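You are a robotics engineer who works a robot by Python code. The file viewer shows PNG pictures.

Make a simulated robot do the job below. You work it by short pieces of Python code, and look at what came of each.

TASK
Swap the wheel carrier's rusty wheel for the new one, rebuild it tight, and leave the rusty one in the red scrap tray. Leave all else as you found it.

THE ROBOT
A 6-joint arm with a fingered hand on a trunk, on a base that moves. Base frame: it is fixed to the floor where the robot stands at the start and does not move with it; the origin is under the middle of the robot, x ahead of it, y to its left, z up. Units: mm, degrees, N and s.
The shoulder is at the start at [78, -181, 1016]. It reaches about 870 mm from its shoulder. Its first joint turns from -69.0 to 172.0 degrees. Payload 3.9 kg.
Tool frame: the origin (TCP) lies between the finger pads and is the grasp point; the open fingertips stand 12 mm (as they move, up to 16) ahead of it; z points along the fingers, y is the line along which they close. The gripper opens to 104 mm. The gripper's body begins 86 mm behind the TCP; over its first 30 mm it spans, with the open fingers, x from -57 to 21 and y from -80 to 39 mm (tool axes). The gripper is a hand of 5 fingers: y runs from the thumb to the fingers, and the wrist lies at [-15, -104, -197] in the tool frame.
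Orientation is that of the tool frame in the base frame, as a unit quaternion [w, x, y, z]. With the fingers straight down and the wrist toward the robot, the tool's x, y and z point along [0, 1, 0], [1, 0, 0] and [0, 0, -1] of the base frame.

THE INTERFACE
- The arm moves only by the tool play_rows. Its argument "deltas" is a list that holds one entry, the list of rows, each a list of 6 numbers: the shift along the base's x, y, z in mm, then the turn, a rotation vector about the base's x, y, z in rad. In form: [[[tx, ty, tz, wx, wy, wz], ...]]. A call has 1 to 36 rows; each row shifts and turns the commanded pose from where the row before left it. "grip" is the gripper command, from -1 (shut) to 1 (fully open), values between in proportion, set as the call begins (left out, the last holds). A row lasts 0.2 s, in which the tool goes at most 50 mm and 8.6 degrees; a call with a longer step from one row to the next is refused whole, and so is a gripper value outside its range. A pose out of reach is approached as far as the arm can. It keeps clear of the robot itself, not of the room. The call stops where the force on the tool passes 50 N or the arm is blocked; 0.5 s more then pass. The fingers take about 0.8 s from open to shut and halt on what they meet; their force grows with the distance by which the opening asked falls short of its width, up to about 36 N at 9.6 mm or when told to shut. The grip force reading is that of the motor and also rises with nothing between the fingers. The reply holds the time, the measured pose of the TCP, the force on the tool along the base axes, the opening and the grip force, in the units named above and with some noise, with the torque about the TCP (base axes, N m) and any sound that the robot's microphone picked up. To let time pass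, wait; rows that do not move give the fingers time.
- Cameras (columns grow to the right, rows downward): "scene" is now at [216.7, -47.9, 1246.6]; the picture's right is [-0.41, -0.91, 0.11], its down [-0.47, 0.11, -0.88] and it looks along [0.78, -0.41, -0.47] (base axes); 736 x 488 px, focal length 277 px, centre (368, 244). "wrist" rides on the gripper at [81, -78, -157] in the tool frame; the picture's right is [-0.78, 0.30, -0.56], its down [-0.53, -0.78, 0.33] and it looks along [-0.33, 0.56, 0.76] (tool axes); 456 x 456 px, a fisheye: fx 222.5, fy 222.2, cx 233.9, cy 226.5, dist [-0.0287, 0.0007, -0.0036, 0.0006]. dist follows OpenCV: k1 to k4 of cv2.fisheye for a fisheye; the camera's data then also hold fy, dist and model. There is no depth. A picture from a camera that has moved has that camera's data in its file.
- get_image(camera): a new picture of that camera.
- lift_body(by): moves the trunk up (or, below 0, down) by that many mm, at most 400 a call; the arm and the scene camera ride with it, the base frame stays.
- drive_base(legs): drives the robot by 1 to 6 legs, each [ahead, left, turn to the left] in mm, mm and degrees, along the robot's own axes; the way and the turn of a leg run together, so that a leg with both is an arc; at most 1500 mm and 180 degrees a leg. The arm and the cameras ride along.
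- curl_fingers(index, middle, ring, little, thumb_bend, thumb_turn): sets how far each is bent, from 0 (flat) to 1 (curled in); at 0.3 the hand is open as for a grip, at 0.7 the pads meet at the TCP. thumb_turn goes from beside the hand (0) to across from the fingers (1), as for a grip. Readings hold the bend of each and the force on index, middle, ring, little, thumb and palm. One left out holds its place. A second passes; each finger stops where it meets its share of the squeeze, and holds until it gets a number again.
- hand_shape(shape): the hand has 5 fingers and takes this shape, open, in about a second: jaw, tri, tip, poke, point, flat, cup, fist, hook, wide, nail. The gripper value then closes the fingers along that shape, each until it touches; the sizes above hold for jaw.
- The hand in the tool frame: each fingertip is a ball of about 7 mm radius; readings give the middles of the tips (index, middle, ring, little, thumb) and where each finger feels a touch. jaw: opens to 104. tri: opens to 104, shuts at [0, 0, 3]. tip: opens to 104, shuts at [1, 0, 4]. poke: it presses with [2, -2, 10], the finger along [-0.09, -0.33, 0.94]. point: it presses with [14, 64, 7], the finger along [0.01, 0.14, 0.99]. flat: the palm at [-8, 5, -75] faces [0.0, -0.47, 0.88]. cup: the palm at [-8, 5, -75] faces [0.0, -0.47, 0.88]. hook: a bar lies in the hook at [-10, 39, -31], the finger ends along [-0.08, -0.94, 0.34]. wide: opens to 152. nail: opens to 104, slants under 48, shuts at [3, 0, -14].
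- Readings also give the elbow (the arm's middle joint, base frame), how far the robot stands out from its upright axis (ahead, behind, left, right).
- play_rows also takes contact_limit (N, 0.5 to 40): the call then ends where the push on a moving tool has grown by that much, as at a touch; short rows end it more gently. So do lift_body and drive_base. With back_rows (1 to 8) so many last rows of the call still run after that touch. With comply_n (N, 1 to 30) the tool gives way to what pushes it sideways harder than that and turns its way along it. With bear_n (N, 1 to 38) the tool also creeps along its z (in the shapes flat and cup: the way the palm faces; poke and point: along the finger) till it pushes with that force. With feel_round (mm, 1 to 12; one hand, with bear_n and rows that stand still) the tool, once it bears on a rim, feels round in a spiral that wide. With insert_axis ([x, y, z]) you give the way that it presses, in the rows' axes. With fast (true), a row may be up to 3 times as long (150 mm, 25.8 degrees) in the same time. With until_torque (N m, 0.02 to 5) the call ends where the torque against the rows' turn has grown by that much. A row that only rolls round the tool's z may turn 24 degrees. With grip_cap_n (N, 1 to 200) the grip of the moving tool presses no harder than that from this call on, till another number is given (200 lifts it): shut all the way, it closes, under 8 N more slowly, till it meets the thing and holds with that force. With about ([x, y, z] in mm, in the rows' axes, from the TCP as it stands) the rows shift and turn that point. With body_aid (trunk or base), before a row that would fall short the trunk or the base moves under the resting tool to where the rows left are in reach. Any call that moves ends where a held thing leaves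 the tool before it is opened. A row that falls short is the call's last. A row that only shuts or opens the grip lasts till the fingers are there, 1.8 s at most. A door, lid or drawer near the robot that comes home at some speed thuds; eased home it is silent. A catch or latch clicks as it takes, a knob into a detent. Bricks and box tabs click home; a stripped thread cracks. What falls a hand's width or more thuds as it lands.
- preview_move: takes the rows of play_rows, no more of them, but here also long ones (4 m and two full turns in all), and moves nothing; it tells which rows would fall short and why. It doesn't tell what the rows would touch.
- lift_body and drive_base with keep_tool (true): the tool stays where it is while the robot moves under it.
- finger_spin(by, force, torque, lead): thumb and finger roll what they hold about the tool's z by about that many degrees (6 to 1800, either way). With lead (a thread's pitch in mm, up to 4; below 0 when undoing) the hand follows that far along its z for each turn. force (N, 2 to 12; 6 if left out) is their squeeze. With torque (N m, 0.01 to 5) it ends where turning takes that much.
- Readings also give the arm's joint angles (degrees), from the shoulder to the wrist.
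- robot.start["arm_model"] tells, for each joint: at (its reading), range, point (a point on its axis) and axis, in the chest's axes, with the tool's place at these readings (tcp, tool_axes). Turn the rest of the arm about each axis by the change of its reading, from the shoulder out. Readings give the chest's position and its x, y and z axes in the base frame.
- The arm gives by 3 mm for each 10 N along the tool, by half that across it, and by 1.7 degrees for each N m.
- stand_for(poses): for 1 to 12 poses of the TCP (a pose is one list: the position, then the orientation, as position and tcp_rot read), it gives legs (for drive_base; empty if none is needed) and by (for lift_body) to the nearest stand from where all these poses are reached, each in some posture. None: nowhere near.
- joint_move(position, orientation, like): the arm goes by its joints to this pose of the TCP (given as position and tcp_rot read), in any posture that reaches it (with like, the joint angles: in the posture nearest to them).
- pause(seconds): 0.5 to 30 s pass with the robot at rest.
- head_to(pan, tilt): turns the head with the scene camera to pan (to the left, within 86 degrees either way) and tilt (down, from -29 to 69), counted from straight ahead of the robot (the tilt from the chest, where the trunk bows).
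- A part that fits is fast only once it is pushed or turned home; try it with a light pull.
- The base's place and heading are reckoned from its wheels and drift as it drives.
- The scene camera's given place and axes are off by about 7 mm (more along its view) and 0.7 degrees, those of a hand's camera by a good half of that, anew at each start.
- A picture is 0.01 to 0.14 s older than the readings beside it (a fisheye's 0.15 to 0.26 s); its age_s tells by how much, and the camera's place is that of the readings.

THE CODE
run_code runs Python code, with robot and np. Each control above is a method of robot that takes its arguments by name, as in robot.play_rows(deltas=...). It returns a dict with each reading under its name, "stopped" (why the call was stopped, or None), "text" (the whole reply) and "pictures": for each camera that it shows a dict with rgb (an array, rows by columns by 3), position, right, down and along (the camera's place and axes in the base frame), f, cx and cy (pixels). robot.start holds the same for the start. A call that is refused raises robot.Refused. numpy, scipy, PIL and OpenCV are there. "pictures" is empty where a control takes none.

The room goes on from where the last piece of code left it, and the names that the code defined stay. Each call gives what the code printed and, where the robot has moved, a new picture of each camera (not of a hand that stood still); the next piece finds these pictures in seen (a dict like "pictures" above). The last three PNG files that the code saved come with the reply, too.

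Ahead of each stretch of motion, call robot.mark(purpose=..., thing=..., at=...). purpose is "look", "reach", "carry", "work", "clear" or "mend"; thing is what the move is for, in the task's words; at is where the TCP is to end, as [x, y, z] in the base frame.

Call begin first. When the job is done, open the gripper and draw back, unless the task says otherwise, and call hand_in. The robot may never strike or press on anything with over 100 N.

Request:
begin()

```text
The code runs in /workdir/runs/start0.
time: 0.0
position: [285.8, -401.5, 1128.9]
tcp_rot: [-0.001, 0.707, 0.707, 0.0]
contact_force: [0.0, -0.1, -0.5]
torque: [-0.02, 0.0, 0.01]
grip_width: 103.5
grasp_force: 0.1
shape: jaw
bend: [0.3, 0.3, 0.3, 0.3, 0.3, 0.97]
finger forces: [0.0, 0.1, 0.0, 0.0, 0.0, 0.0]
fingertips: [[5.8, 57.6, 3.4], [-10.9, 58.6, 3.7], [-27.6, 58.5, -0.5], [-43.4, 57.0, -18.9], [0.5, -58.8, 2.3]]
joint angles: [81.7, 105.1, 0.0, 124.2, 118.8, -106.3, 34.3]
elbow: [10.2, -502.0, 1077.5]
trunk travel left (down, up): [-138.0, 319.0]
robot x, y, heading: [0.5, 0.3, 0.1]
stands out: [362.0, 284.0, 284.0, 581.0]
chest position: [41.0, -4.0, 1027.1]
chest axes: [[0.9649, 0.001, -0.2626], [0.0, 1.0, 0.0038], [0.2626, -0.0037, 0.9649]]
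head pan, tilt: [-25.2, 14.3]
at 0 s; pictures: scene, wrist
```

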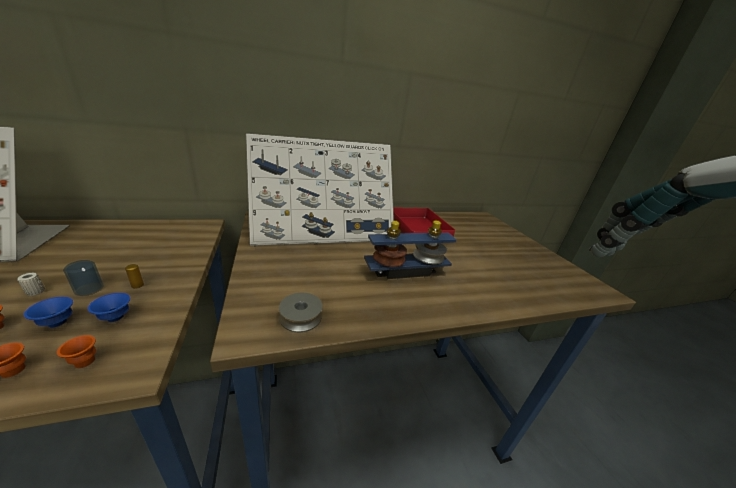

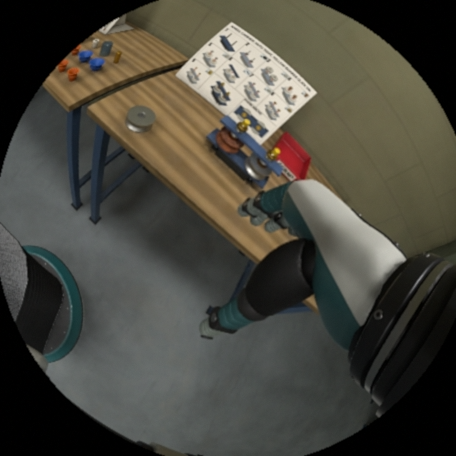

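```python
from PIL import Image
import cv2, os
s=robot.start
print({k:v for k,v in s.items() if k not in('pictures','text')})
for k,p in s['pictures'].items():
    print(k,{a:b for a,b in p.items() if a!='rgb'})
def crop(p,box,sc,name):
    im=Image.fromarray(p['rgb'] if isinstance(p,dict) else p).crop(box)
    im=im.resize((int(im.width*sc),int(im.height*sc)),Image.LANCZOS); im.save(name)
p=s['pictures']['scene']
crop(p,(240,125,410,255),7,'a.png')
crop(p,(340,195,480,295),8,'b.png')
crop(s['pictures']['wrist'],(170,10,330,200),6,'c.png')
```

```text
{'stopped': None, 'time': 0.0, 'position': [285.8, -401.5, 1128.9], 'tcp_rot': [-0.001, 0.707, 0.707, 0.0], 'contact_force': [0.0, -0.1, -0.5], 'torque': [-0.02, 0.0, 0.01], 'grip_width': 103.5, 'grasp_force': 0.1, 'shape': 'jaw', 'bend': [0.3, 0.3, 0.3, 0.3, 0.3, 0.97], 'finger forces': [0.0, 0.1, 0.0, 0.0, 0.0, 0.0], 'fingertips': [[5.8, 57.6, 3.4], [-10.9, 58.6, 3.7], [-27.6, 58.5, -0.5], [-43.4, 57.0, -18.9], [0.5, -58.8, 2.3]], 'joint angles': [81.7, 105.1, 0.0, 124.2, 118.8, -106.3, 34.3], 'elbow': [10.2, -502.0, 1077.5], 'trunk travel left (down, up)': [-138.0, 319.0], 'robot x, y, heading': [0.5, 0.3, 0.1], 'stands out': [362.0, 284.0, 284.0, 581.0], 'chest position': [41.0, -4.0, 1027.1], 'chest axes': [[0.9649, 0.001, -0.2626], [0.0, 1.0, 0.0038], [0.2626, -0.0037, 0.9649]], 'head pan, tilt': [-25.2, 14.3], 'arm_model': {'at': [81.71, 105.08, 0.0, 124.24, 118.79, -106.33, 34.33], 'range': [[-66.0, 170.0], [-23.0, 147.0], [0.0, 0.0], [2.0, 144.0], [-164.0, 164.0], [-115.0, 115.0], [-172.0, 172.0]], 'point': [[38.7, -107.7, 1.3], [38.6, -177.4, 1.5], [13.0, -273.2, 5.6], [-42.6, -496.7, 44.6], [-21.0, -467.5, 139.3], [54.6, -405.8, 331.1], [98.1, -406.2, 297.4]], 'axis': [[-0.001, -1.0, 0.0037], [-0.1433, -0.0035,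 -0.9897], [0.0, 0.0, 0.0], [-0.9554, 0.2616, 0.1374], [0.2638, 0.546, 0.7951], [0.3436, -0.8235, 0.4515], [0.7908, -0.0056, -0.6121]], 'slides': [False, False, False, False, False, False, False], 'tcp': [207.3, -392.2, 168.2], 'tool_axes': [[0.0019, 1.0, -0.0067], [0.9648, -0.0001, 0.2632], [0.2631, -0.007, -0.9647]]}}
scene {'position': array([ 216.7,  -47.9, 1246.6]), 'right': array([-0.4109, -0.9052,  0.1084]), 'down': array([-0.4696,  0.1083, -0.8762]), 'along': array([ 0.7814, -0.411 , -0.4695]), 'f': 276.9, 'cx': 368.0, 'cy': 244.0, 'age_s': 0.044}
wrist {'position': array([ 206.5, -320. , 1285.9]), 'right': array([ 0.2963, -0.7764,  0.5562]), 'down': array([-0.7773, -0.5344, -0.332 ]), 'along': array([ 0.555 , -0.3339, -0.7619]), 'f': 222.5, 'cx': 233.9, 'cy': 226.5, 'fy': 222.2, 'dist': array([-0.0287,  0.0007, -0.0036,  0.0006]), 'model': 'fisheye', 'age_s': 0.229}
at 0 s; pictures: a.png, b.png, c.png
```

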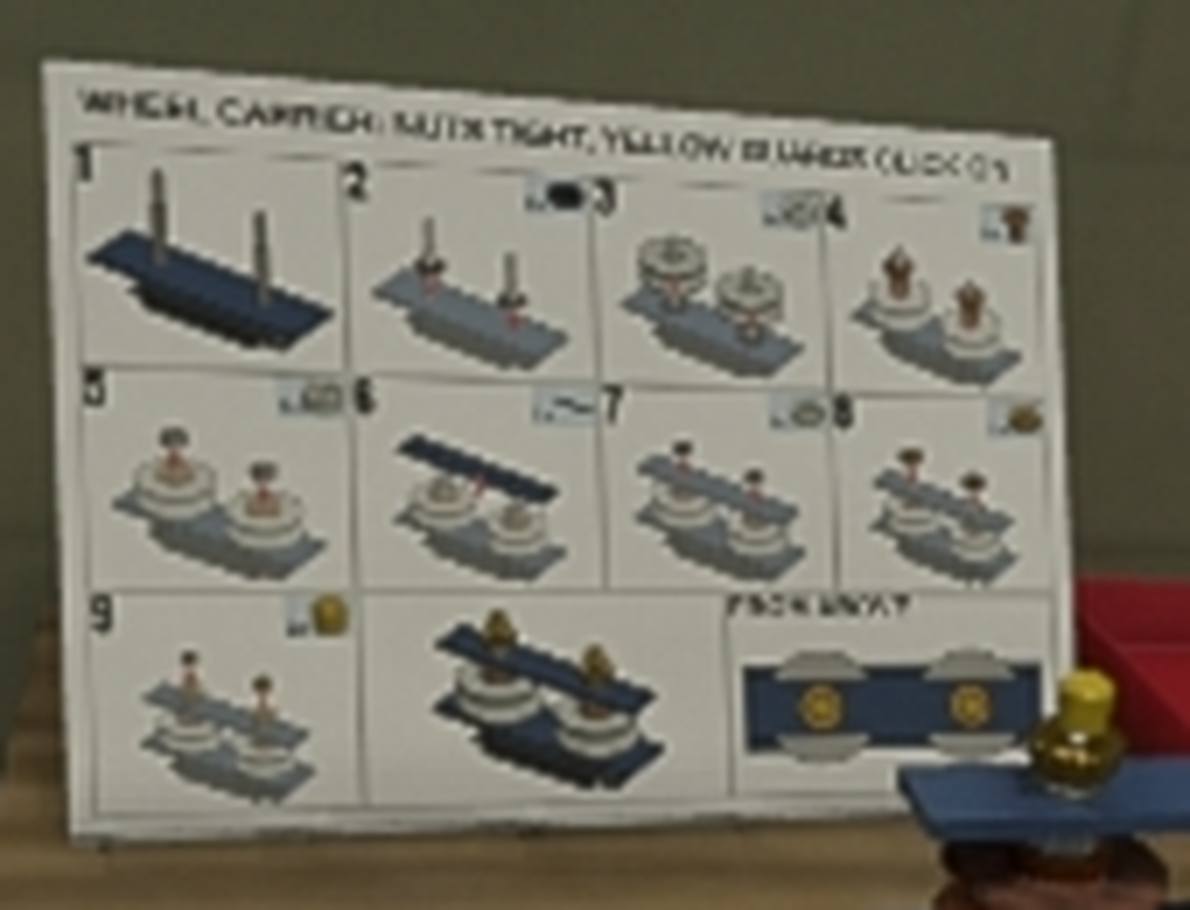

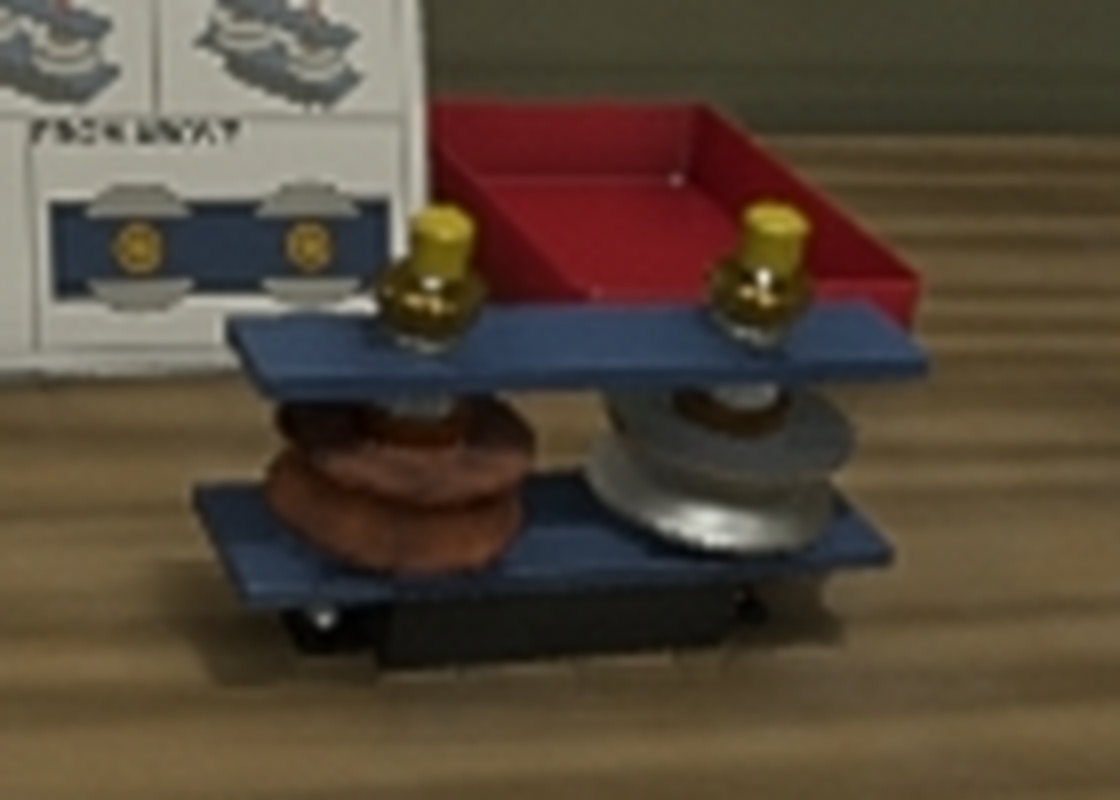

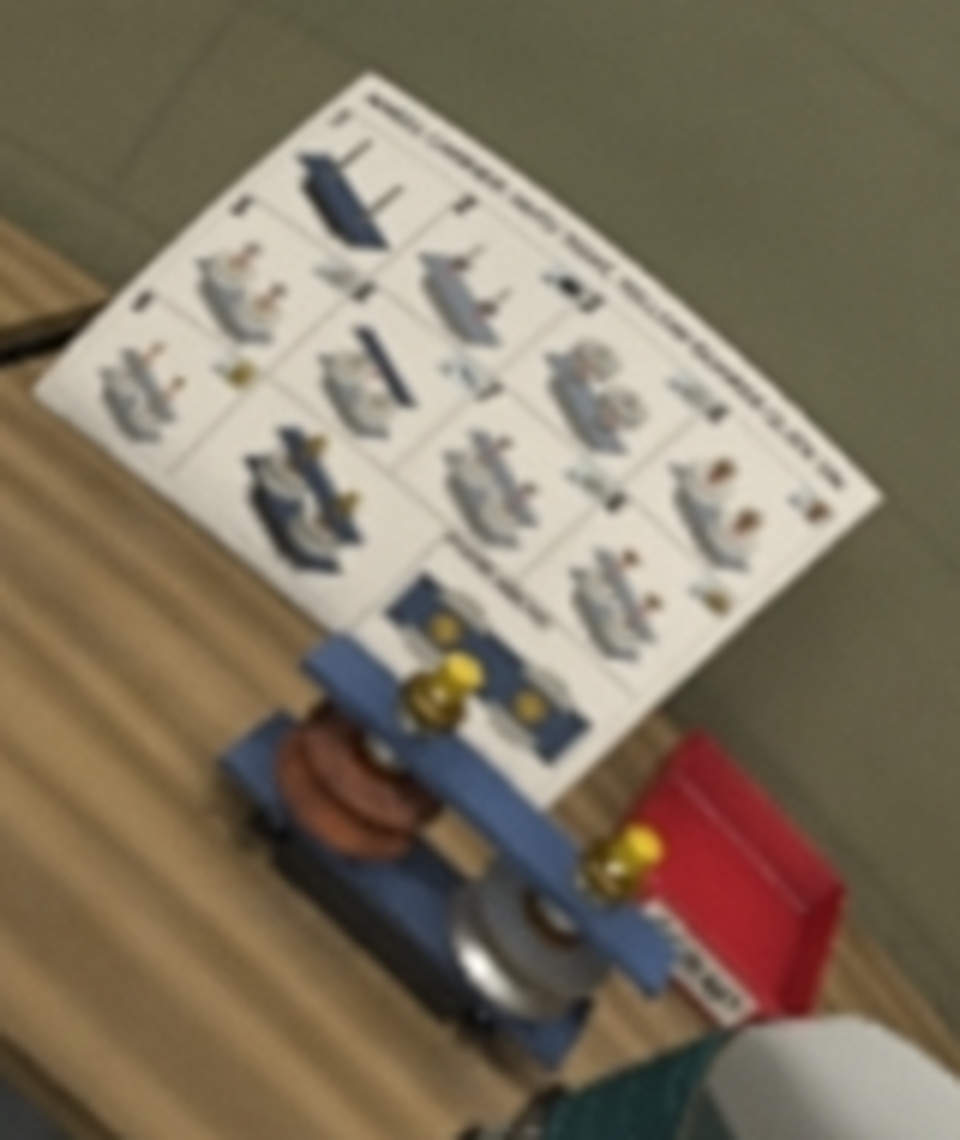

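```python
def grab(cam,n=6):
    ps=[robot.get_image(camera=cam)['pictures'][cam] for _ in range(n)]
    p=dict(ps[-1]); p['rgb']=np.clip(np.mean([q['rgb'].astype(float) for q in ps],0),0,255).astype(np.uint8)
    for k in('position','right','down','along'): p[k]=np.mean([q[k] for q in ps],0)
    return p
def ray(p,u,v):
    if p.get('model')=='fisheye':
        K=np.array([[p['f'],0,p['cx']],[0,p['fy'],p['cy']],[0,0,1.]])
        x,y=cv2.fisheye.undistortPoints(np.array([[[u,v]]],float),K,np.array(p['dist'],float))[0,0]
    else:
        x,y=(u-p['cx'])/p['f'],(v-p['cy'])/p['f']
    d=x*np.array(p['right'])+y*np.array(p['down'])+np.array(p['along'])
    return np.array(p['position'],float),d/np.linalg.norm(d)
def proj(p,X):
    X=np.atleast_2d(np.array(X,float))-p['position']
    c=np.stack([X@p['right'],X@p['down'],X@p['along']],1)
    if p.get('model')=='fisheye':
        r=np.hypot(c[:,0],c[:,1]); th=np.arctan2(r,c[:,2]); k=p['dist']
        td=th*(1+k[0]*th**2+k[1]*th**4+k[2]*th**6+k[3]*th**8)
        return np.stack([p['f']*td*c[:,0]/r+p['cx'],p['fy']*td*c[:,1]/r+p['cy']],1)
    return np.stack([p['f']*c[:,0]/c[:,2]+p['cx'],p['f']*c[:,1]/c[:,2]+p['cy']],1)
def tri(*rays):
    A=np.zeros((3,3));b=np.zeros(3)
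    for o,d in rays:
        M=np.eye(3)-np.outer(d,d);A+=M;b+=M@o
    X=np.linalg.solve(A,b)
    return X,[round(float(np.linalg.norm((np.eye(3)-np.outer(d,d))@(X-o))),1) for o,d in rays]
def onz(p,u,v,z):
    o,d=ray(p,u,v); return o+d*(z-o[2])/d[2]
from PIL import ImageDraw
def gcrop(p,box,sc,name,step=10,pts=None,gain=1.0,grid=True):
    a=p['rgb']
    if gain!=1: a=(255*(a/255.)**(1/gain)).astype(np.uint8)
    im=Image.fromarray(a).crop(box); im=im.resize((int(im.width*sc),int(im.height*sc)),Image.BICUBIC)
    d=ImageDraw.Draw(im)
    if grid:
      for u in range(-(-box[0]//step)*step,box[2],step):
        x=(u-box[0]+.5)*sc; d.line([x,0,x,8],fill=(0,255,0)); d.text((x+2,8),str(u),fill=(0,255,0))
        for v in range(-(-box[1]//step)*step,box[3],step):
            y=(v-box[1]+.5)*sc; d.ellipse([x-1,y-1,x+1,y+1],fill=(0,255,0))
      for v in range(-(-box[1]//step)*step,box[3],step):
        y=(v-box[1]+.5)*sc; d.line([0,y,8,y],fill=(0,255,0)); d.text((10,y-5),str(v),fill=(0,255,0))
    if pts is not None:
        for u,v in pts:
            x=(u-box[0]+.5)*sc;y=(v-box[1]+.5)*sc; d.ellipse([x-1.5,y-1.5,x+1.5,y+1.5],fill=(255,0,255))
    im.save(name); return im
S0=grab('scene',10);W0=grab('wrist',10)
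gcrop(S0,(350,200,470,290),10,'a.png',gain=1.3)
gcrop(W0,(195,100,325,200),9,'b.png',gain=1.3)
gcrop(S0,(240,125,410,255),7,'c.png',grid=False)
```

```text
at 0 s; pictures: a.png, b.png, c.png
```

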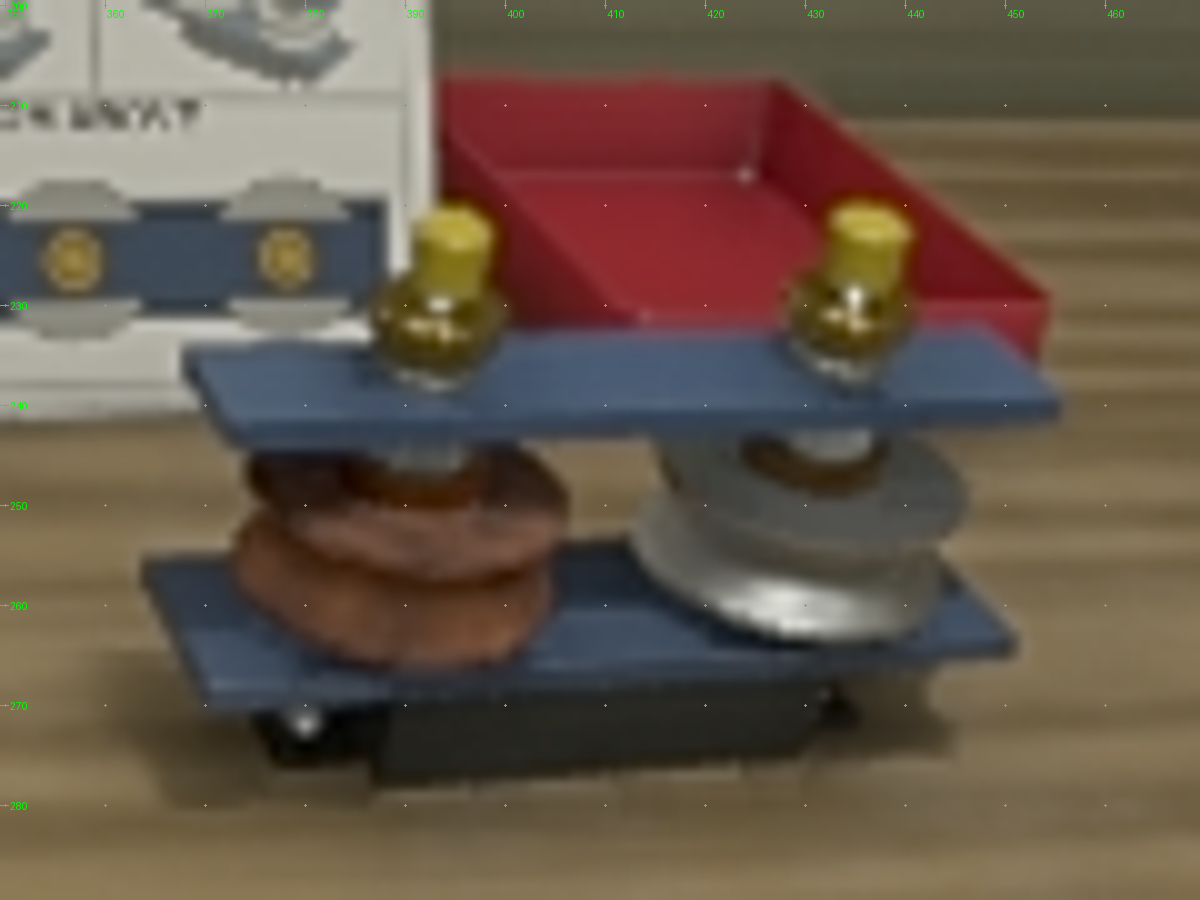

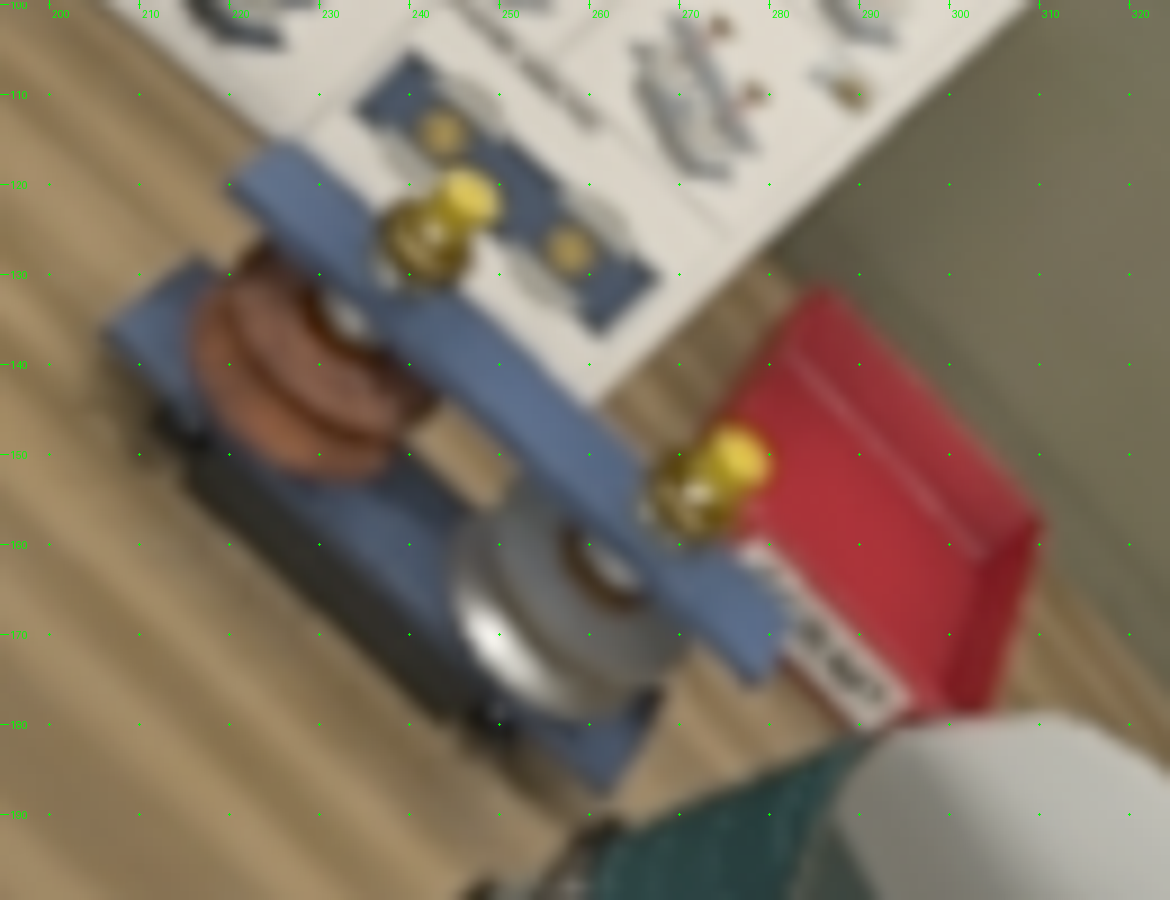

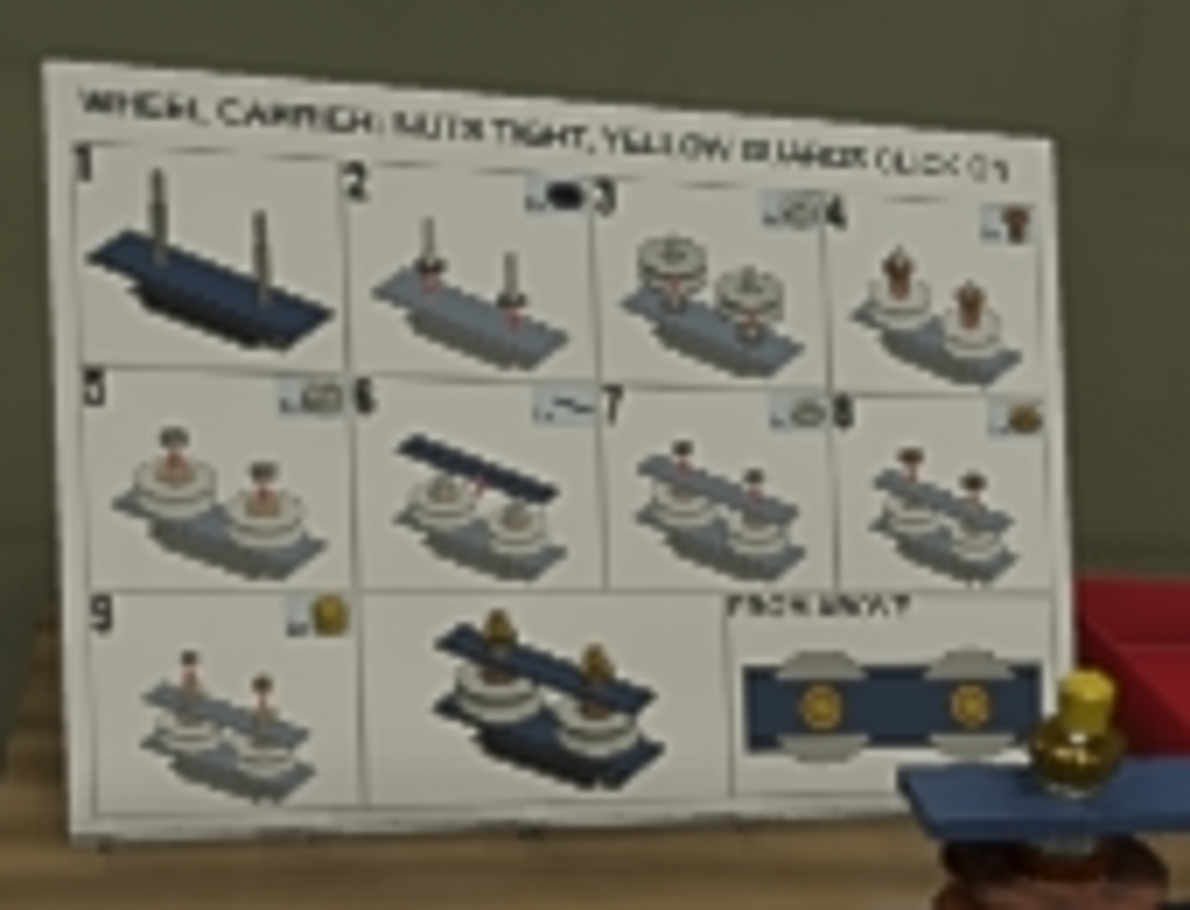

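```python
pairs={'capL':((394.8,222.5),(246.3,121.8)),'capR':((436.3,222),(276.3,150.3)),
'topFL':((373,242),(219.5,120)),'topBL':((367.8,234.7),(226,114.5)),'topFR':((455.3,239.5),(278.5,175.5)),
'botFL':((370.5,268.3),(205.7,136)),'botBL':((363.5,255.7),(216,128)),'botFR':((451,263.3),(261.7,187.5)),
'trayBR':((427.5,207.5),(310.5,157)),'blockFL':((387,278),(214.5,153.5)),
'sheetTL':((246,133.5),(231.5,21.7)),'sheetTR':((390.5,144.5),(317,92.7)),'sheetBL':((250,244.5),(175.5,75)),
'newwheel':((301,306),(139.5,115)),'tabFL':((210,362),(86,106))}
for k,(a,b) in pairs.items():
    X,e=tri(ray(S0,*a),ray(W0,*b)); print(k,X.round(1),e)
gcrop(S0,(195,280,345,385),8,'a.png',gain=1.3)
gcrop(W0,(70,80,180,160),10,'b.png',gain=1.3)
```

```text
capL [ 719.6 -376.   992.9] [0.9, 0.9]
capR [ 703.3 -484.1  993.3] [0.2, 0.2]
topFL [ 708.  -319.   953.6] [1.3, 1.3]
topBL [ 747.3 -323.3  953.9] [0.2, 0.2]
topFR [ 678.4 -536.7  951.7] [0.1, 0.1]
botFL [ 699.7 -317.1  887.5] [1.2, 1.2]
botBL [ 762.4 -326.3  885. ] [0.5, 0.5]
botFR [ 664.8 -531.3  889.8] [0.1, 0.1]
trayBR [1025.3 -710.5  895.1] [2.4, 2.4]
blockFL [ 704.4 -370.1  847.7] [0.4, 0.4]
sheetTL [1094.   -90.2 1118.3] [0.4, 0.4]
sheetTR [1027.  -510.4 1118.5] [0.8, 0.8]
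sheetBL [953.7 -67.3 846.9] [0.6, 0.6]
newwheel [ 626.7 -136.8  879.6] [1.0, 1.0]
tabFL [575.6  18.8 849.1] [0.4, 0.4]
at 0 s; pictures: a.png, b.png
```

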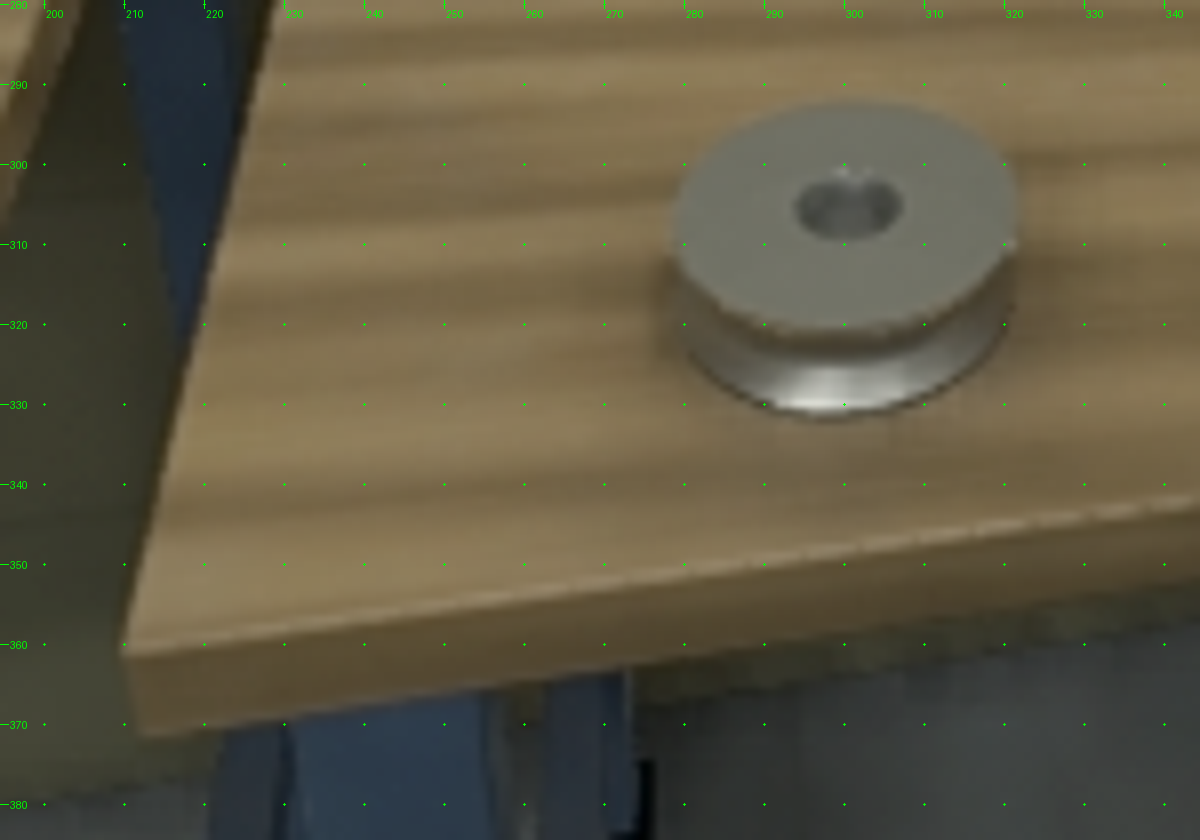

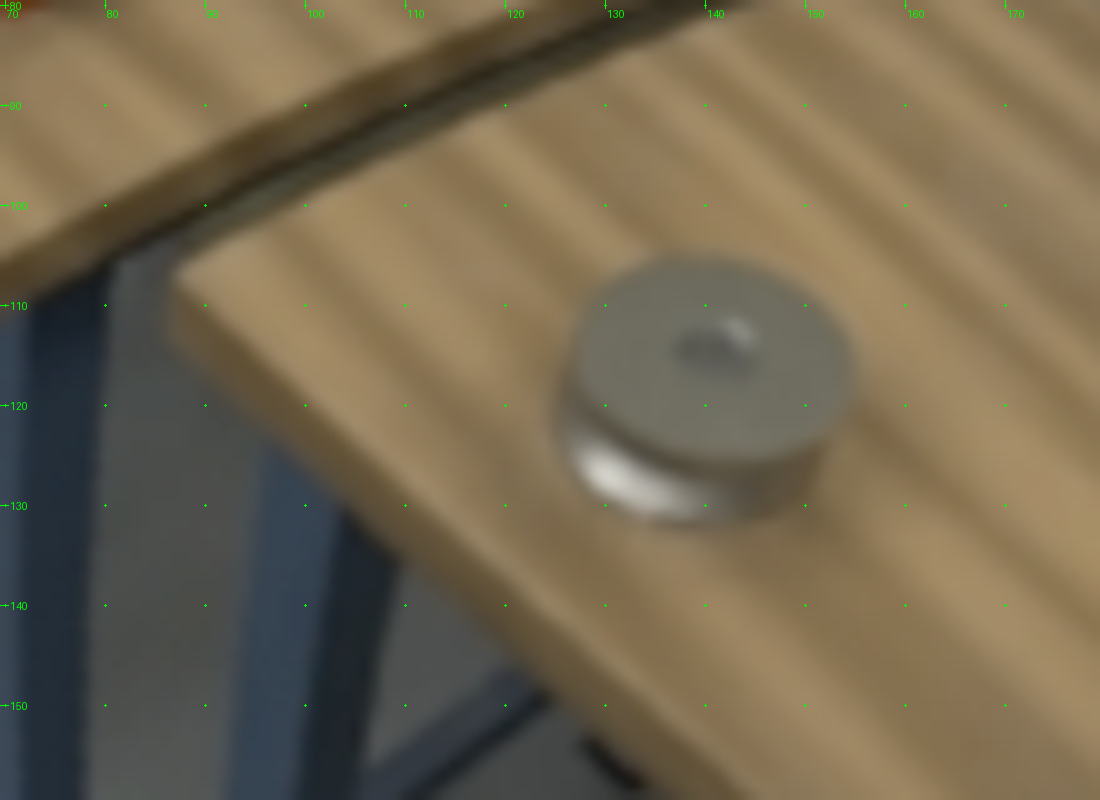

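```python
from scipy.spatial.transform import Rotation as Rot
for n,uv,z in [('FL',(210,361),848),('FR',(636,302.5),848),('BR',(492,211.5),848),('trayBL',(393,207),893),('trayBR',(427.5,207.5),893),('trayFR',(454.5,229.5),893),('trayFL',(412,231.5),893),('sheetBR',(393,240),848)]:
    print(n,onz(S0,*uv,z).round(0))
R0=Rot.from_matrix(np.array([[0,1,0],[1,0,0],[0,0,-1.]]).T)
def Ryaw(a,tilt=0): return Rot.from_euler('z',a,degrees=True)*Rot.from_euler('y',-tilt,degrees=True)*R0
def q(R): x=R.as_quat(); return [float(x[3]),float(x[0]),float(x[1]),float(x[2])]
Y=-8.7
poses=[[720,-376,900]+q(Ryaw(Y)),[703,-484,1040]+q(Ryaw(Y)),[720,-376,1040]+q(Ryaw(Y)),[627,-137,862]+q(Ryaw(Y)),[600,-450,852]+q(Ryaw(Y))]
print(robot.stand_for(poses=poses)['text'])
print(robot.stand_for(poses=poses+[[930,-630,875]+q(Ryaw(Y))])['text'])
print(robot.stand_for(poses=poses+[[930,-630,875]+q(Ryaw(Y-10,15))])['text'])
```

```text
FL [578.  19. 848.]
FR [ 423. -965.  848.]
BR [ 1034. -1087.   848.]
trayBL [1050. -571.  893.]
trayBR [1024. -711.  893.]
trayFR [ 831. -682.  893.]
trayFL [ 848. -527.  893.]
sheetBR [ 886. -489.  848.]
legs: [[75.0, -150.0, 0.0], [0.0, 0.0, 15.0]]
by: 300.0
legs: [[75.0, -600.0, 0.0], [0.0, 0.0, 60.0]]
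by: 100.0
legs: [[75.0, -600.0, 0.0], [0.0, 0.0, 60.0]]
by: 100.0
at 0 s; pictures: scene, wrist
```

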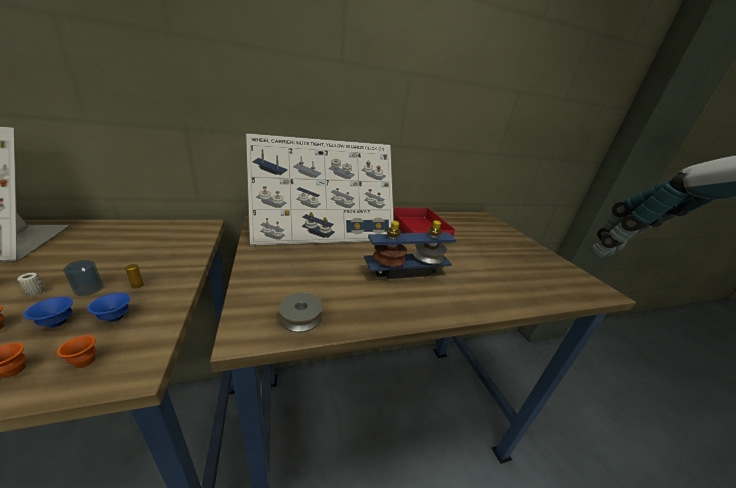

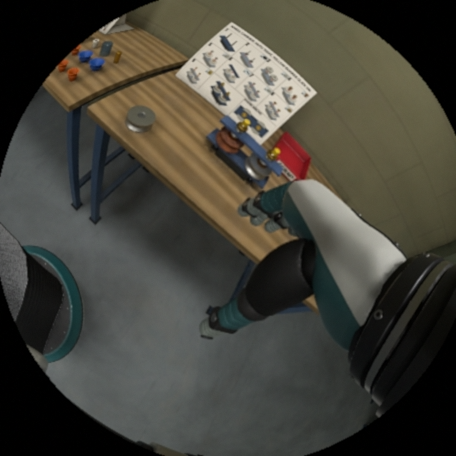

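```python
from scipy.optimize import least_squares
am=s['arm_model']; AT=np.array(am['at']);RG=np.array(am['range']);PT=np.array(am['point']);AX=np.array(am['axis'])
TC0=np.array(am['tcp']);TA0=np.array(am['tool_axes']).T
J=[0,1,3,4,5,6]
def fk(qd):
    R=np.eye(3);t=np.zeros(3);pts={}
    for j in J:
        pts[j]=R@PT[j]+t
        Rj=Rot.from_rotvec(AX[j]/np.linalg.norm(AX[j])*np.radians(qd[j]-AT[j])).as_matrix()
        t=R@(PT[j]-Rj@PT[j])+t;R=R@Rj
    return R@TC0+t,R@TA0,pts
def ik(P,Rm,cp,cA,q0):
    Pc=cA@(np.array(P)-cp);Rc=cA@Rm
    def f(x):
        qd=np.zeros(7);qd[J]=x;p,R,_=fk(qd)
        return np.r_[p-Pc,Rot.from_matrix(R@Rc.T).as_rotvec()*300]
    r=least_squares(f,np.clip(np.array(q0)[J],RG[J,0]+.1,RG[J,1]-.1),bounds=(RG[J,0],RG[J,1]),max_nfev=60)
    qd=np.zeros(7);qd[J]=r.x
    return qd,np.linalg.norm(r.fun),cA.T@fk(qd)[2][3]+cp
cp0=np.array(s['chest position']);cA0=np.array(s['chest axes'])
def stand(bx,by,h,lift,bow=15.2):
    Rz=Rot.from_euler('z',h,degrees=True).as_matrix()
    A=Rz@Rot.from_euler('y',bow,degrees=True).as_matrix()
    return np.array([bx,by,0])+Rz@(cp0+[0,0,lift]),A.T
keys={'Llow':[720,-376,905],'Rhi':[703,-484,1040],'Lhi':[720,-376,1040],'new':[627,-137,862],'front':[590,-450,852],'left':[740,-230,852],'tray':[900,-615,875]}
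def ev(bx,by,h,lift,yaw=Y,bow=15.2):
    cp,cA=stand(bx,by,h,lift,bow);print('stand',bx,by,h,lift,'yaw',yaw)
    for k,P in keys.items():
        qd,e,el=ik(P,Ryaw(yaw).as_matrix(),cp,cA,AT);print('  ',k,qd[J].round(0),round(e,1),el.round(0))
for a in [(190,-230,-9,0),(190,-230,-9,150),(190,-230,-9,300),(190,-300,10,150),(190,-300,10,300)]: ev(*a)
```

```text
stand 190 -230 -9 0 yaw -8.7
   Llow [  62.  -23.  107.  -20. -115.   -4.] 68.2 [ 501. -333.  834.]
   Rhi [ 14. 147. 136.  63. -17.  94.] 91.2 [ 246. -604. 1296.]
   Lhi [  83.  -23.   91.  -22. -115.   -0.] 100.6 [ 549. -340.  931.]
   new [  47.  -23.  118.    7. -115.    5.] 277.9 [ 442. -323.  774.]
   front [  35.   24.  144.   39. -115.   30.] 96.8 [ 345. -578.  745.]
   left [  65.  -23.   94.   -6. -115.    7.] 167.5 [ 508. -334.  844.]
   tray [ 83.   5.  58.   4. -89.  -3.] 0.0 [ 548. -498.  922.]
stand 190 -230 -9 150 yaw -8.7
   Llow [  43.  -23.  110.  -17. -102.   -6.] 58.8 [ 424. -321.  912.]
   Rhi [ -6. 147. 133.  33. -20. 120.] 44.0 [ 338. -619. 1417.]
   Lhi [  61.  -23.  108.  -20. -115.   -5.] 65.1 [ 495. -332.  976.]
   new [  27.  -23.  117.    7. -101.   -4.] 260.7 [ 348. -309.  875.]
   front [  18.  -23.  137.  -17. -101.  -16.] 16.4 [ 303. -302.  865.]
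   left [ 44. -23.  91.  -6. -90.   1.] 161.0 [ 432. -322.  917.]
   tray [ 70.   4.  55.   5. -73.  -3.] 0.0 [ 517. -492. 1001.]
stand 190 -230 -9 300 yaw -8.7
   Llow [ 27. -23.  99. -17. -74.  -4.] 39.8 [ 348. -309. 1025.]
   Rhi [-31. 147. 124.  -1. -28. 149.] 40.3 [ 428. -633. 1491.]
   Lhi [  41.  -23.  110.  -17. -100.   -6.] 57.9 [ 415. -319. 1056.]
   new [ 13. -23.  95.   8. -64. -14.] 227.2 [ 280. -298. 1013.]
   front [  2. -20. 119. -14. -68. -11.] 0.0 [ 215. -302. 1009.]
   left [ 34. -23.  72. -11. -59.   1.] 130.5 [ 385. -315. 1040.]
   tray [ 71.   4.  24.   6. -43.  -6.] 0.0 [ 523. -489. 1159.]
stand 190 -300 10 150 yaw -8.7
   Llow [  36.  -23.  121.  -33. -102.    1.] 12.9 [ 410. -315.  893.]
   Rhi [  39.   49.  144.   48. -115.   55.] 49.1 [ 455. -691.  982.]
   Lhi [ -2. 147. 144.  41. -34. 131.] 60.1 [ 437. -623. 1426.]
   new [  35.  -23.  110.  -12. -102.   12.] 217.7 [ 404. -316.  891.]
   front [  9. -23. 144. -28. -97.  -5.] 10.4 [ 274. -339.  862.]
   left [ 41. -23.  97. -25. -92.  14.] 100.3 [ 434. -311.  907.]
   tray [ 50.  26.  84.  15. -83.  14.] 0.0 [ 514. -575.  940.]
stand 190 -300 10 300 yaw -8.7
   Llow [ 18. -22. 110. -30. -75.  11.] 0.0 [ 322. -338. 1012.]
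   Rhi [  27.    3.  132.   -8. -108.   14.] 0.0 [ 397. -468. 1001.]
   Lhi [ 33. -23. 121. -32. -99.   2.] 12.2 [ 399. -317. 1038.]
   new [ 20. -23.  90. -14. -66.  14.] 188.5 [ 333. -329. 1017.]
   front [ -9. -15. 126. -20. -64.  11.] 0.0 [ 182. -401. 1014.]
   left [ 29. -23.  79. -31. -62.  24.] 70.6 [ 378. -321. 1030.]
   tray [ 43.  21.  67.  11. -60.  12.] 0.0 [ 489. -553. 1060.]
at 0 s; pictures: none, as the robot has not moved
```

```python
import time
def rotm(a,t):
    a=a/np.linalg.norm(a);K=np.array([[0,-a[2],a[1]],[a[2],0,-a[0]],[-a[1],a[0],0]]);return np.eye(3)+np.sin(t)*K+(1-np.cos(t))*K@K
AXn=[a/np.linalg.norm(a) if np.linalg.norm(a)>0 else a for a in AX]
def fkj(x):
    R=np.eye(3);t=np.zeros(3);ps=[];ax=[]
    for i,j in enumerate(J):
        ps.append(R@PT[j]+t);ax.append(R@AXn[j])
        Rj=rotm(AXn[j],np.radians(x[i]-AT[j]));t=R@(PT[j]-Rj@PT[j])+t;R=R@Rj
    p=R@TC0+t;ps=np.array(ps);ax=np.array(ax)
    return p,R@TA0,np.vstack([np.cross(ax,p-ps).T,300*ax.T]),ps
def ik2(P,Rm,cp,cA,x0=(40,20,90,10,-80,10)):
    Pc=cA@(np.array(P)-cp);Rc=cA@Rm;x=np.array(x0,float)
    for it in range(40):
        p,R,Jm,ps=fkj(x);E=Rc@R.T
        w=np.array([E[2,1]-E[1,2],E[0,2]-E[2,0],E[1,0]-E[0,1]])/2
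        e=np.r_[Pc-p,300*w]
        if np.linalg.norm(e)<.3:break
        dx=np.degrees(np.linalg.solve(Jm.T@Jm+100*np.eye(6),Jm.T@e));x+=dx/max(1,abs(dx).max()/20)
    m=np.minimum(x-RG[J,0],RG[J,1]-x).min()
    if np.linalg.norm(e)>2:m=-50
    return x,m,cA.T@ps[2]+cp
th=np.radians(-8.9);U=np.array([np.cos(th),np.sin(th),0]);V=np.array([-np.sin(th),np.cos(th),0])
print('edge u',np.array([578,19,0])@U)
keys={'Llow':[720,-376,905],'Rhi':[703,-484,1030],'Lhi':[720,-376,1030],'new':[627,-137,862],'front':[590,-430,852],'tray':[890,-615,875]}
res=[];t0=time.time()
for lift in(100,200,300):
  for h in(0,20,40,60):
    for u in(170,230):
      for v in(-100,-200,-300,-400):
        b=u*U+v*V;cp,cA=stand(b[0],b[1],h,lift)
        ms=[]
        for k,P in keys.items():
            yy=[Y] if k not in('new','tray') else ([Y,Y+35] if k=='new' else [Y-15])
            ms.append(max(ik2(P,Ryaw(y).as_matrix(),cp,cA)[1] for y in yy))
        res.append((min(ms),lift,h,u,v,np.round(ms)))
res.sort(key=lambda r:-r[0])
for r in res[:25]:print(r)
print('no tray');res.sort(key=lambda r:-min(r[5][:5]))
for r in res[:15]:print(r)
print(time.time()-t0)
```

```text
edge u 568.1013050750171
(np.float64(-14.587641434710548), 300, 20, 170, -300, array([ 18.,  12.,  14., -15.,  18.,  49.]))
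(np.float64(-16.746828483696973), 300, 20, 170, -400, array([  5.,  14.,   2., -17.,  -1.,  39.]))
(np.float64(-23.253259197559423), 200, 20, 170, -300, array([ 18.,  -6.,  -1., -23.,  10.,  41.]))
(np.float64(-24.3062228403381), 200, 20, 170, -400, array([  2.,  -2.,   1., -24.,  -9.,  40.]))
(np.float64(-24.798455111177574), 300, 20, 230, -400, array([ -3.,   9.,  -9., -25., -13.,  38.]))
(np.float64(-25.40462497707479), 200, 0, 170, -100, array([ 20.,   8.,  -0., -25.,  11.,  10.]))
(np.float64(-25.518223226930388), 300, 0, 230, -100, array([ 22.,  15.,  11., -26.,  18.,  42.]))
(np.float64(-25.87682980450159), 300, 20, 230, -300, array([ 10.,   7.,   7., -26.,   8.,  50.]))
(np.float64(-29.195056827406468), 100, 20, 170, -300, array([  3., -21., -13., -29.,   1.,  28.]))
(np.float64(-29.419261896870168), 100, 20, 170, -400, array([  1., -14.,  -2., -29., -14.,  26.]))
(np.float64(-32.846899266892486), 100, 0, 170, -100, array([  3.,  -8., -13., -33.,   1.,  35.]))
(np.float64(-34.26620111173159), 300, 0, 230, -400, array([-24., -22., -34., -33., -34.,  14.]))
(np.float64(-35.47431037762807), 200, 20, 230, -400, array([ -8.,  -4., -10., -35., -28.,  31.]))
(np.float64(-37.01062385456213), 200, 0, 170, -400, array([-20., -12., -23., -37., -37.,  16.]))
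(np.float64(-39.45298520241328), 300, 0, 230, -200, array([  1.,  11.,  -5., -39.,   8.,  35.]))
(np.float64(-40.16170364419893), 200, 0, 170, -200, array([  4.,  -1.,   3., -40.,  10.,  35.]))
(np.float64(-40.1843826496281), 300, 0, 230, -300, array([-15.,  -3., -24., -40., -17.,  24.]))
(np.float64(-40.75525012485673), 200, 20, 230, -300, array([  8., -14.,  -3., -41.,   0.,  34.]))
(np.float64(-43.57175716926949), 200, 0, 230, -100, array([ 16.,  10.,  -8., -44.,   2.,  46.]))
(np.float64(-43.93530577952933), 200, 0, 170, -300, array([-11.,   5., -13., -44., -18.,  25.]))
(np.float64(-44.38805071344969), 100, 20, 230, -400, array([-10., -18.,  -7., -44., -42.,  17.]))
(-50, 100, 0, 170, -200, array([  3., -13.,  -6., -50.,   5.,  36.]))
(-50, 100, 0, 170, -300, array([-13.,  -7., -11., -50., -25.,  25.]))
(-50, 100, 0, 230, -100, array([ -3.,  -4., -22., -50., -50.,  33.]))
(-50, 100, 0, 230, -200, array([ -6., -23., -10., -50.,  -3.,  28.]))
no tray
(np.float64(-14.587641434710548), 300, 20, 170, -300, array([ 18.,  12.,  14., -15.,  18.,  49.]))
(-50, 300, 0, 170, -100, array([ 24.,  23.,  15., -15.,  26., -50.]))
(np.float64(-16.746828483696973), 300, 20, 170, -400, array([  5.,  14.,   2., -17.,  -1.,  39.]))
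(np.float64(-23.253259197559423), 200, 20, 170, -300, array([ 18.,  -6.,  -1., -23.,  10.,  41.]))
(np.float64(-24.3062228403381), 200, 20, 170, -400, array([  2.,  -2.,   1., -24.,  -9.,  40.]))
(np.float64(-24.798455111177574), 300, 20, 230, -400, array([ -3.,   9.,  -9., -25., -13.,  38.]))
(np.float64(-25.40462497707479), 200, 0, 170, -100, array([ 20.,   8.,  -0., -25.,  11.,  10.]))
(np.float64(-25.518223226930388), 300, 0, 230, -100, array([ 22.,  15.,  11., -26.,  18.,  42.]))
(np.float64(-25.87682980450159), 300, 20, 230, -300, array([ 10.,   7.,   7., -26.,   8.,  50.]))
(-50, 300, 0, 170, -200, array([  7.,  15.,   3., -27.,  13., -50.]))
(-50, 300, 0, 170, -400, array([-15., -11., -21., -27., -22., -50.]))
(np.float64(-29.195056827406468), 100, 20, 170, -300, array([  3., -21., -13., -29.,   1.,  28.]))
(np.float64(-29.419261896870168), 100, 20, 170, -400, array([  1., -14.,  -2., -29., -14.,  26.]))
(-50, 300, 0, 170, -300, array([ -7.,   5., -12., -31.,  -8., -50.]))
(np.float64(-32.846899266892486), 100, 0, 170, -100, array([  3.,  -8., -13., -33.,   1.,  35.]))
3.9123551845550537
at 0 s; pictures: none, as the robot has not moved
```

```python
def best(P,Rm,cp,cA):
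    r=ik2(P,Rm,cp,cA)
    if r[1]<0:
        r2=ik2(P,Rm,cp,cA,(40,60,100,50,-80,40))
        if r2[1]>r[1]: r=r2
    return r
res=[];t0=time.time()
for lift in(100,200,300):
  for h in(10,20,30,40,50,60):
    for u in(80,130,180,230):
      for v in(-100,-180,-260,-340,-420,-500):
        b=u*U+v*V;cp,cA=stand(b[0],b[1],h,lift)
        ms=[]
        for k,P in keys.items():
            yy=[Y] if k not in('new','tray') else ([Y,Y+35,Y+60] if k=='new' else [Y-15,Y+15])
            ms.append(max(best(P,Ryaw(y).as_matrix(),cp,cA)[1] for y in yy))
            if ms[-1]<-10:break
        if len(ms)>=5:res.append((round(min(ms)),lift,h,u,v,np.round(ms)))
res.sort(key=lambda r:-r[0])
for r in res[:25]:print(r)
print('no tray');res.sort(key=lambda r:-min(r[5][:5]))
for r in res[:15]:print(r)
print(time.time()-t0)
```

```text
(11, 300, 40, 130, -420, array([32., 18., 11., 12., 29., 52.]))
(8, 300, 40, 130, -500, array([26., 10., 16.,  8., 18., 49.]))
(6, 300, 30, 130, -340, array([32., 20., 13.,  6., 27., 42.]))
(5, 300, 40, 180, -420, array([29.,  9.,  8.,  5., 21., 67.]))
(4, 200, 30, 80, -340, array([21.,  9.,  4., 11., 19., 28.]))
(3, 200, 30, 80, -420, array([25.,  3.,  9.,  5., 22., 24.]))
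(3, 200, 40, 80, -420, array([20., 13.,  3., 17., 19., 42.]))
(2, 200, 40, 80, -500, array([24.,  2.,  9., 12., 21., 37.]))
(2, 300, 20, 130, -260, array([29., 22., 15.,  2., 26., 20.]))
(2, 300, 40, 180, -500, array([20.,  6., 14.,  2.,  9., 59.]))
(2, 300, 50, 230, -500, array([25.,  2.,  4.,  6., 11., 53.]))
(1, 300, 30, 130, -420, array([21., 12., 18.,  1., 15., 42.]))
(-1, 300, 30, 130, -500, array([13., 16., 11., -1.,  5., 35.]))
(-1, 300, 30, 180, -340, array([26., 10., 10., -1., 21., 63.]))
(-2, 100, 30, 80, -500, array([17., -2.,  8.,  0.,  9., 33.]))
(-2, 200, 30, 130, -340, array([17., 11., -2.,  3., 12., 52.]))
(-3, 200, 20, 130, -260, array([19.,  7., -1., -3., 11., 48.]))
(-3, 300, 40, 230, -420, array([22.,  2.,  7., -3.,  9., 55.]))
(-4, 200, 30, 130, -420, array([20., -4.,  5., -2., 13., 49.]))
(-4, 200, 30, 130, -500, array([12.,  2., 11., -4.,  1., 49.]))
(-4, 300, 40, 230, -500, array([13.,  4., 11., -4., -1., 57.]))
(-5, 100, 20, 80, -260, array([ 9., -5., -5.,  4.,  6., 12.]))
(-5, 200, 40, 130, -500, array([20., -5.,  4.,  6., 17., 49.]))
(-5, 300, 20, 130, -340, array([17., 14., 16., -5., 15., 24.]))
(-5, 300, 30, 180, -420, array([15.,  8., 13., -5.,  7., 57.]))
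no tray
(-50, 300, 20, 80, -180, array([ 41.,  33.,  21.,  18.,  31., -50.]))
(-50, 300, 10, 80, -100, array([ 41.,  34.,  23.,  17.,  36., -50.]))
(-50, 300, 40, 80, -420, array([ 36.,  23.,  16.,  18.,  35., -50.]))
(-50, 300, 50, 80, -500, array([ 35.,  27.,  16.,  25.,  34., -50.]))
(-50, 300, 30, 80, -340, array([ 35.,  23.,  18.,  13.,  33., -50.]))
(-50, 300, 40, 80, -500, array([ 30.,  16.,  21.,  13.,  26., -50.]))
(-50, 300, 10, 130, -100, array([ 40.,  30.,  19.,  12.,  28., -50.]))
(11, 300, 40, 130, -420, array([32., 18., 11., 12., 29., 52.]))
(-50, 200, 10, 80, -100, array([ 27.,  21.,   9.,  15.,  22., -50.]))
(8, 300, 40, 130, -500, array([26., 10., 16.,  8., 18., 49.]))
(-50, 300, 20, 80, -260, array([ 32.,  24.,  20.,   8.,  34., -50.]))
(-50, 300, 30, 80, -420, array([ 25.,  17.,  22.,   7.,  22., -50.]))
(6, 300, 30, 130, -340, array([32., 20., 13.,  6., 27., 42.]))
(5, 300, 40, 180, -420, array([29.,  9.,  8.,  5., 21., 67.]))
(-50, 200, 20, 80, -260, array([ 23.,   9.,   6.,   5.,  19., -50.]))
11.237117052078247
at 0 s; pictures: none, as the robot has not moved
```

```python
robot.mark(purpose="reach",thing="wheel carrier",at=[286,-401,1429])
r=robot.lift_body(by=300);print(r['text'])
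```

```text
time: 4.2
position: [284.1, -400.9, 1429.0]
tcp_rot: [-0.001, 0.707, 0.707, 0.001]
contact_force: [0.5, 0.0, -0.3]
torque: [0.01, -0.04, 0.01]
grip_width: 103.6
grasp_force: 0.0
shape: jaw
bend: [0.3, 0.3, 0.3, 0.3, 0.3, 0.97]
finger forces: [0.0, 0.0, 0.1, 0.0, 0.0, 0.1]
fingertips: [[5.8, 57.6, 3.4], [-10.9, 58.6, 3.7], [-27.6, 58.5, -0.5], [-43.4, 57.0, -18.9], [0.5, -58.8, 2.3]]
joint angles: [47.3, 114.4, 0.0, 122.7, 116.0, -86.0, 29.6]
elbow: [-70.4, -484.7, 1449.1]
trunk travel left (down, up): [-438.0, 19.0]
robot x, y, heading: [0.5, 0.3, 0.1]
stands out: [360.0, 284.0, 284.0, 567.0]
chest position: [-31.8, -4.5, 1334.6]
chest axes: [[1.0, 0.0, -0.0007], [0.0, 1.0, 0.0037], [0.0007, -0.0037, 1.0]]
head pan, tilt: [-25.2, 14.3]
at 4 s; pictures: scene, wrist
```

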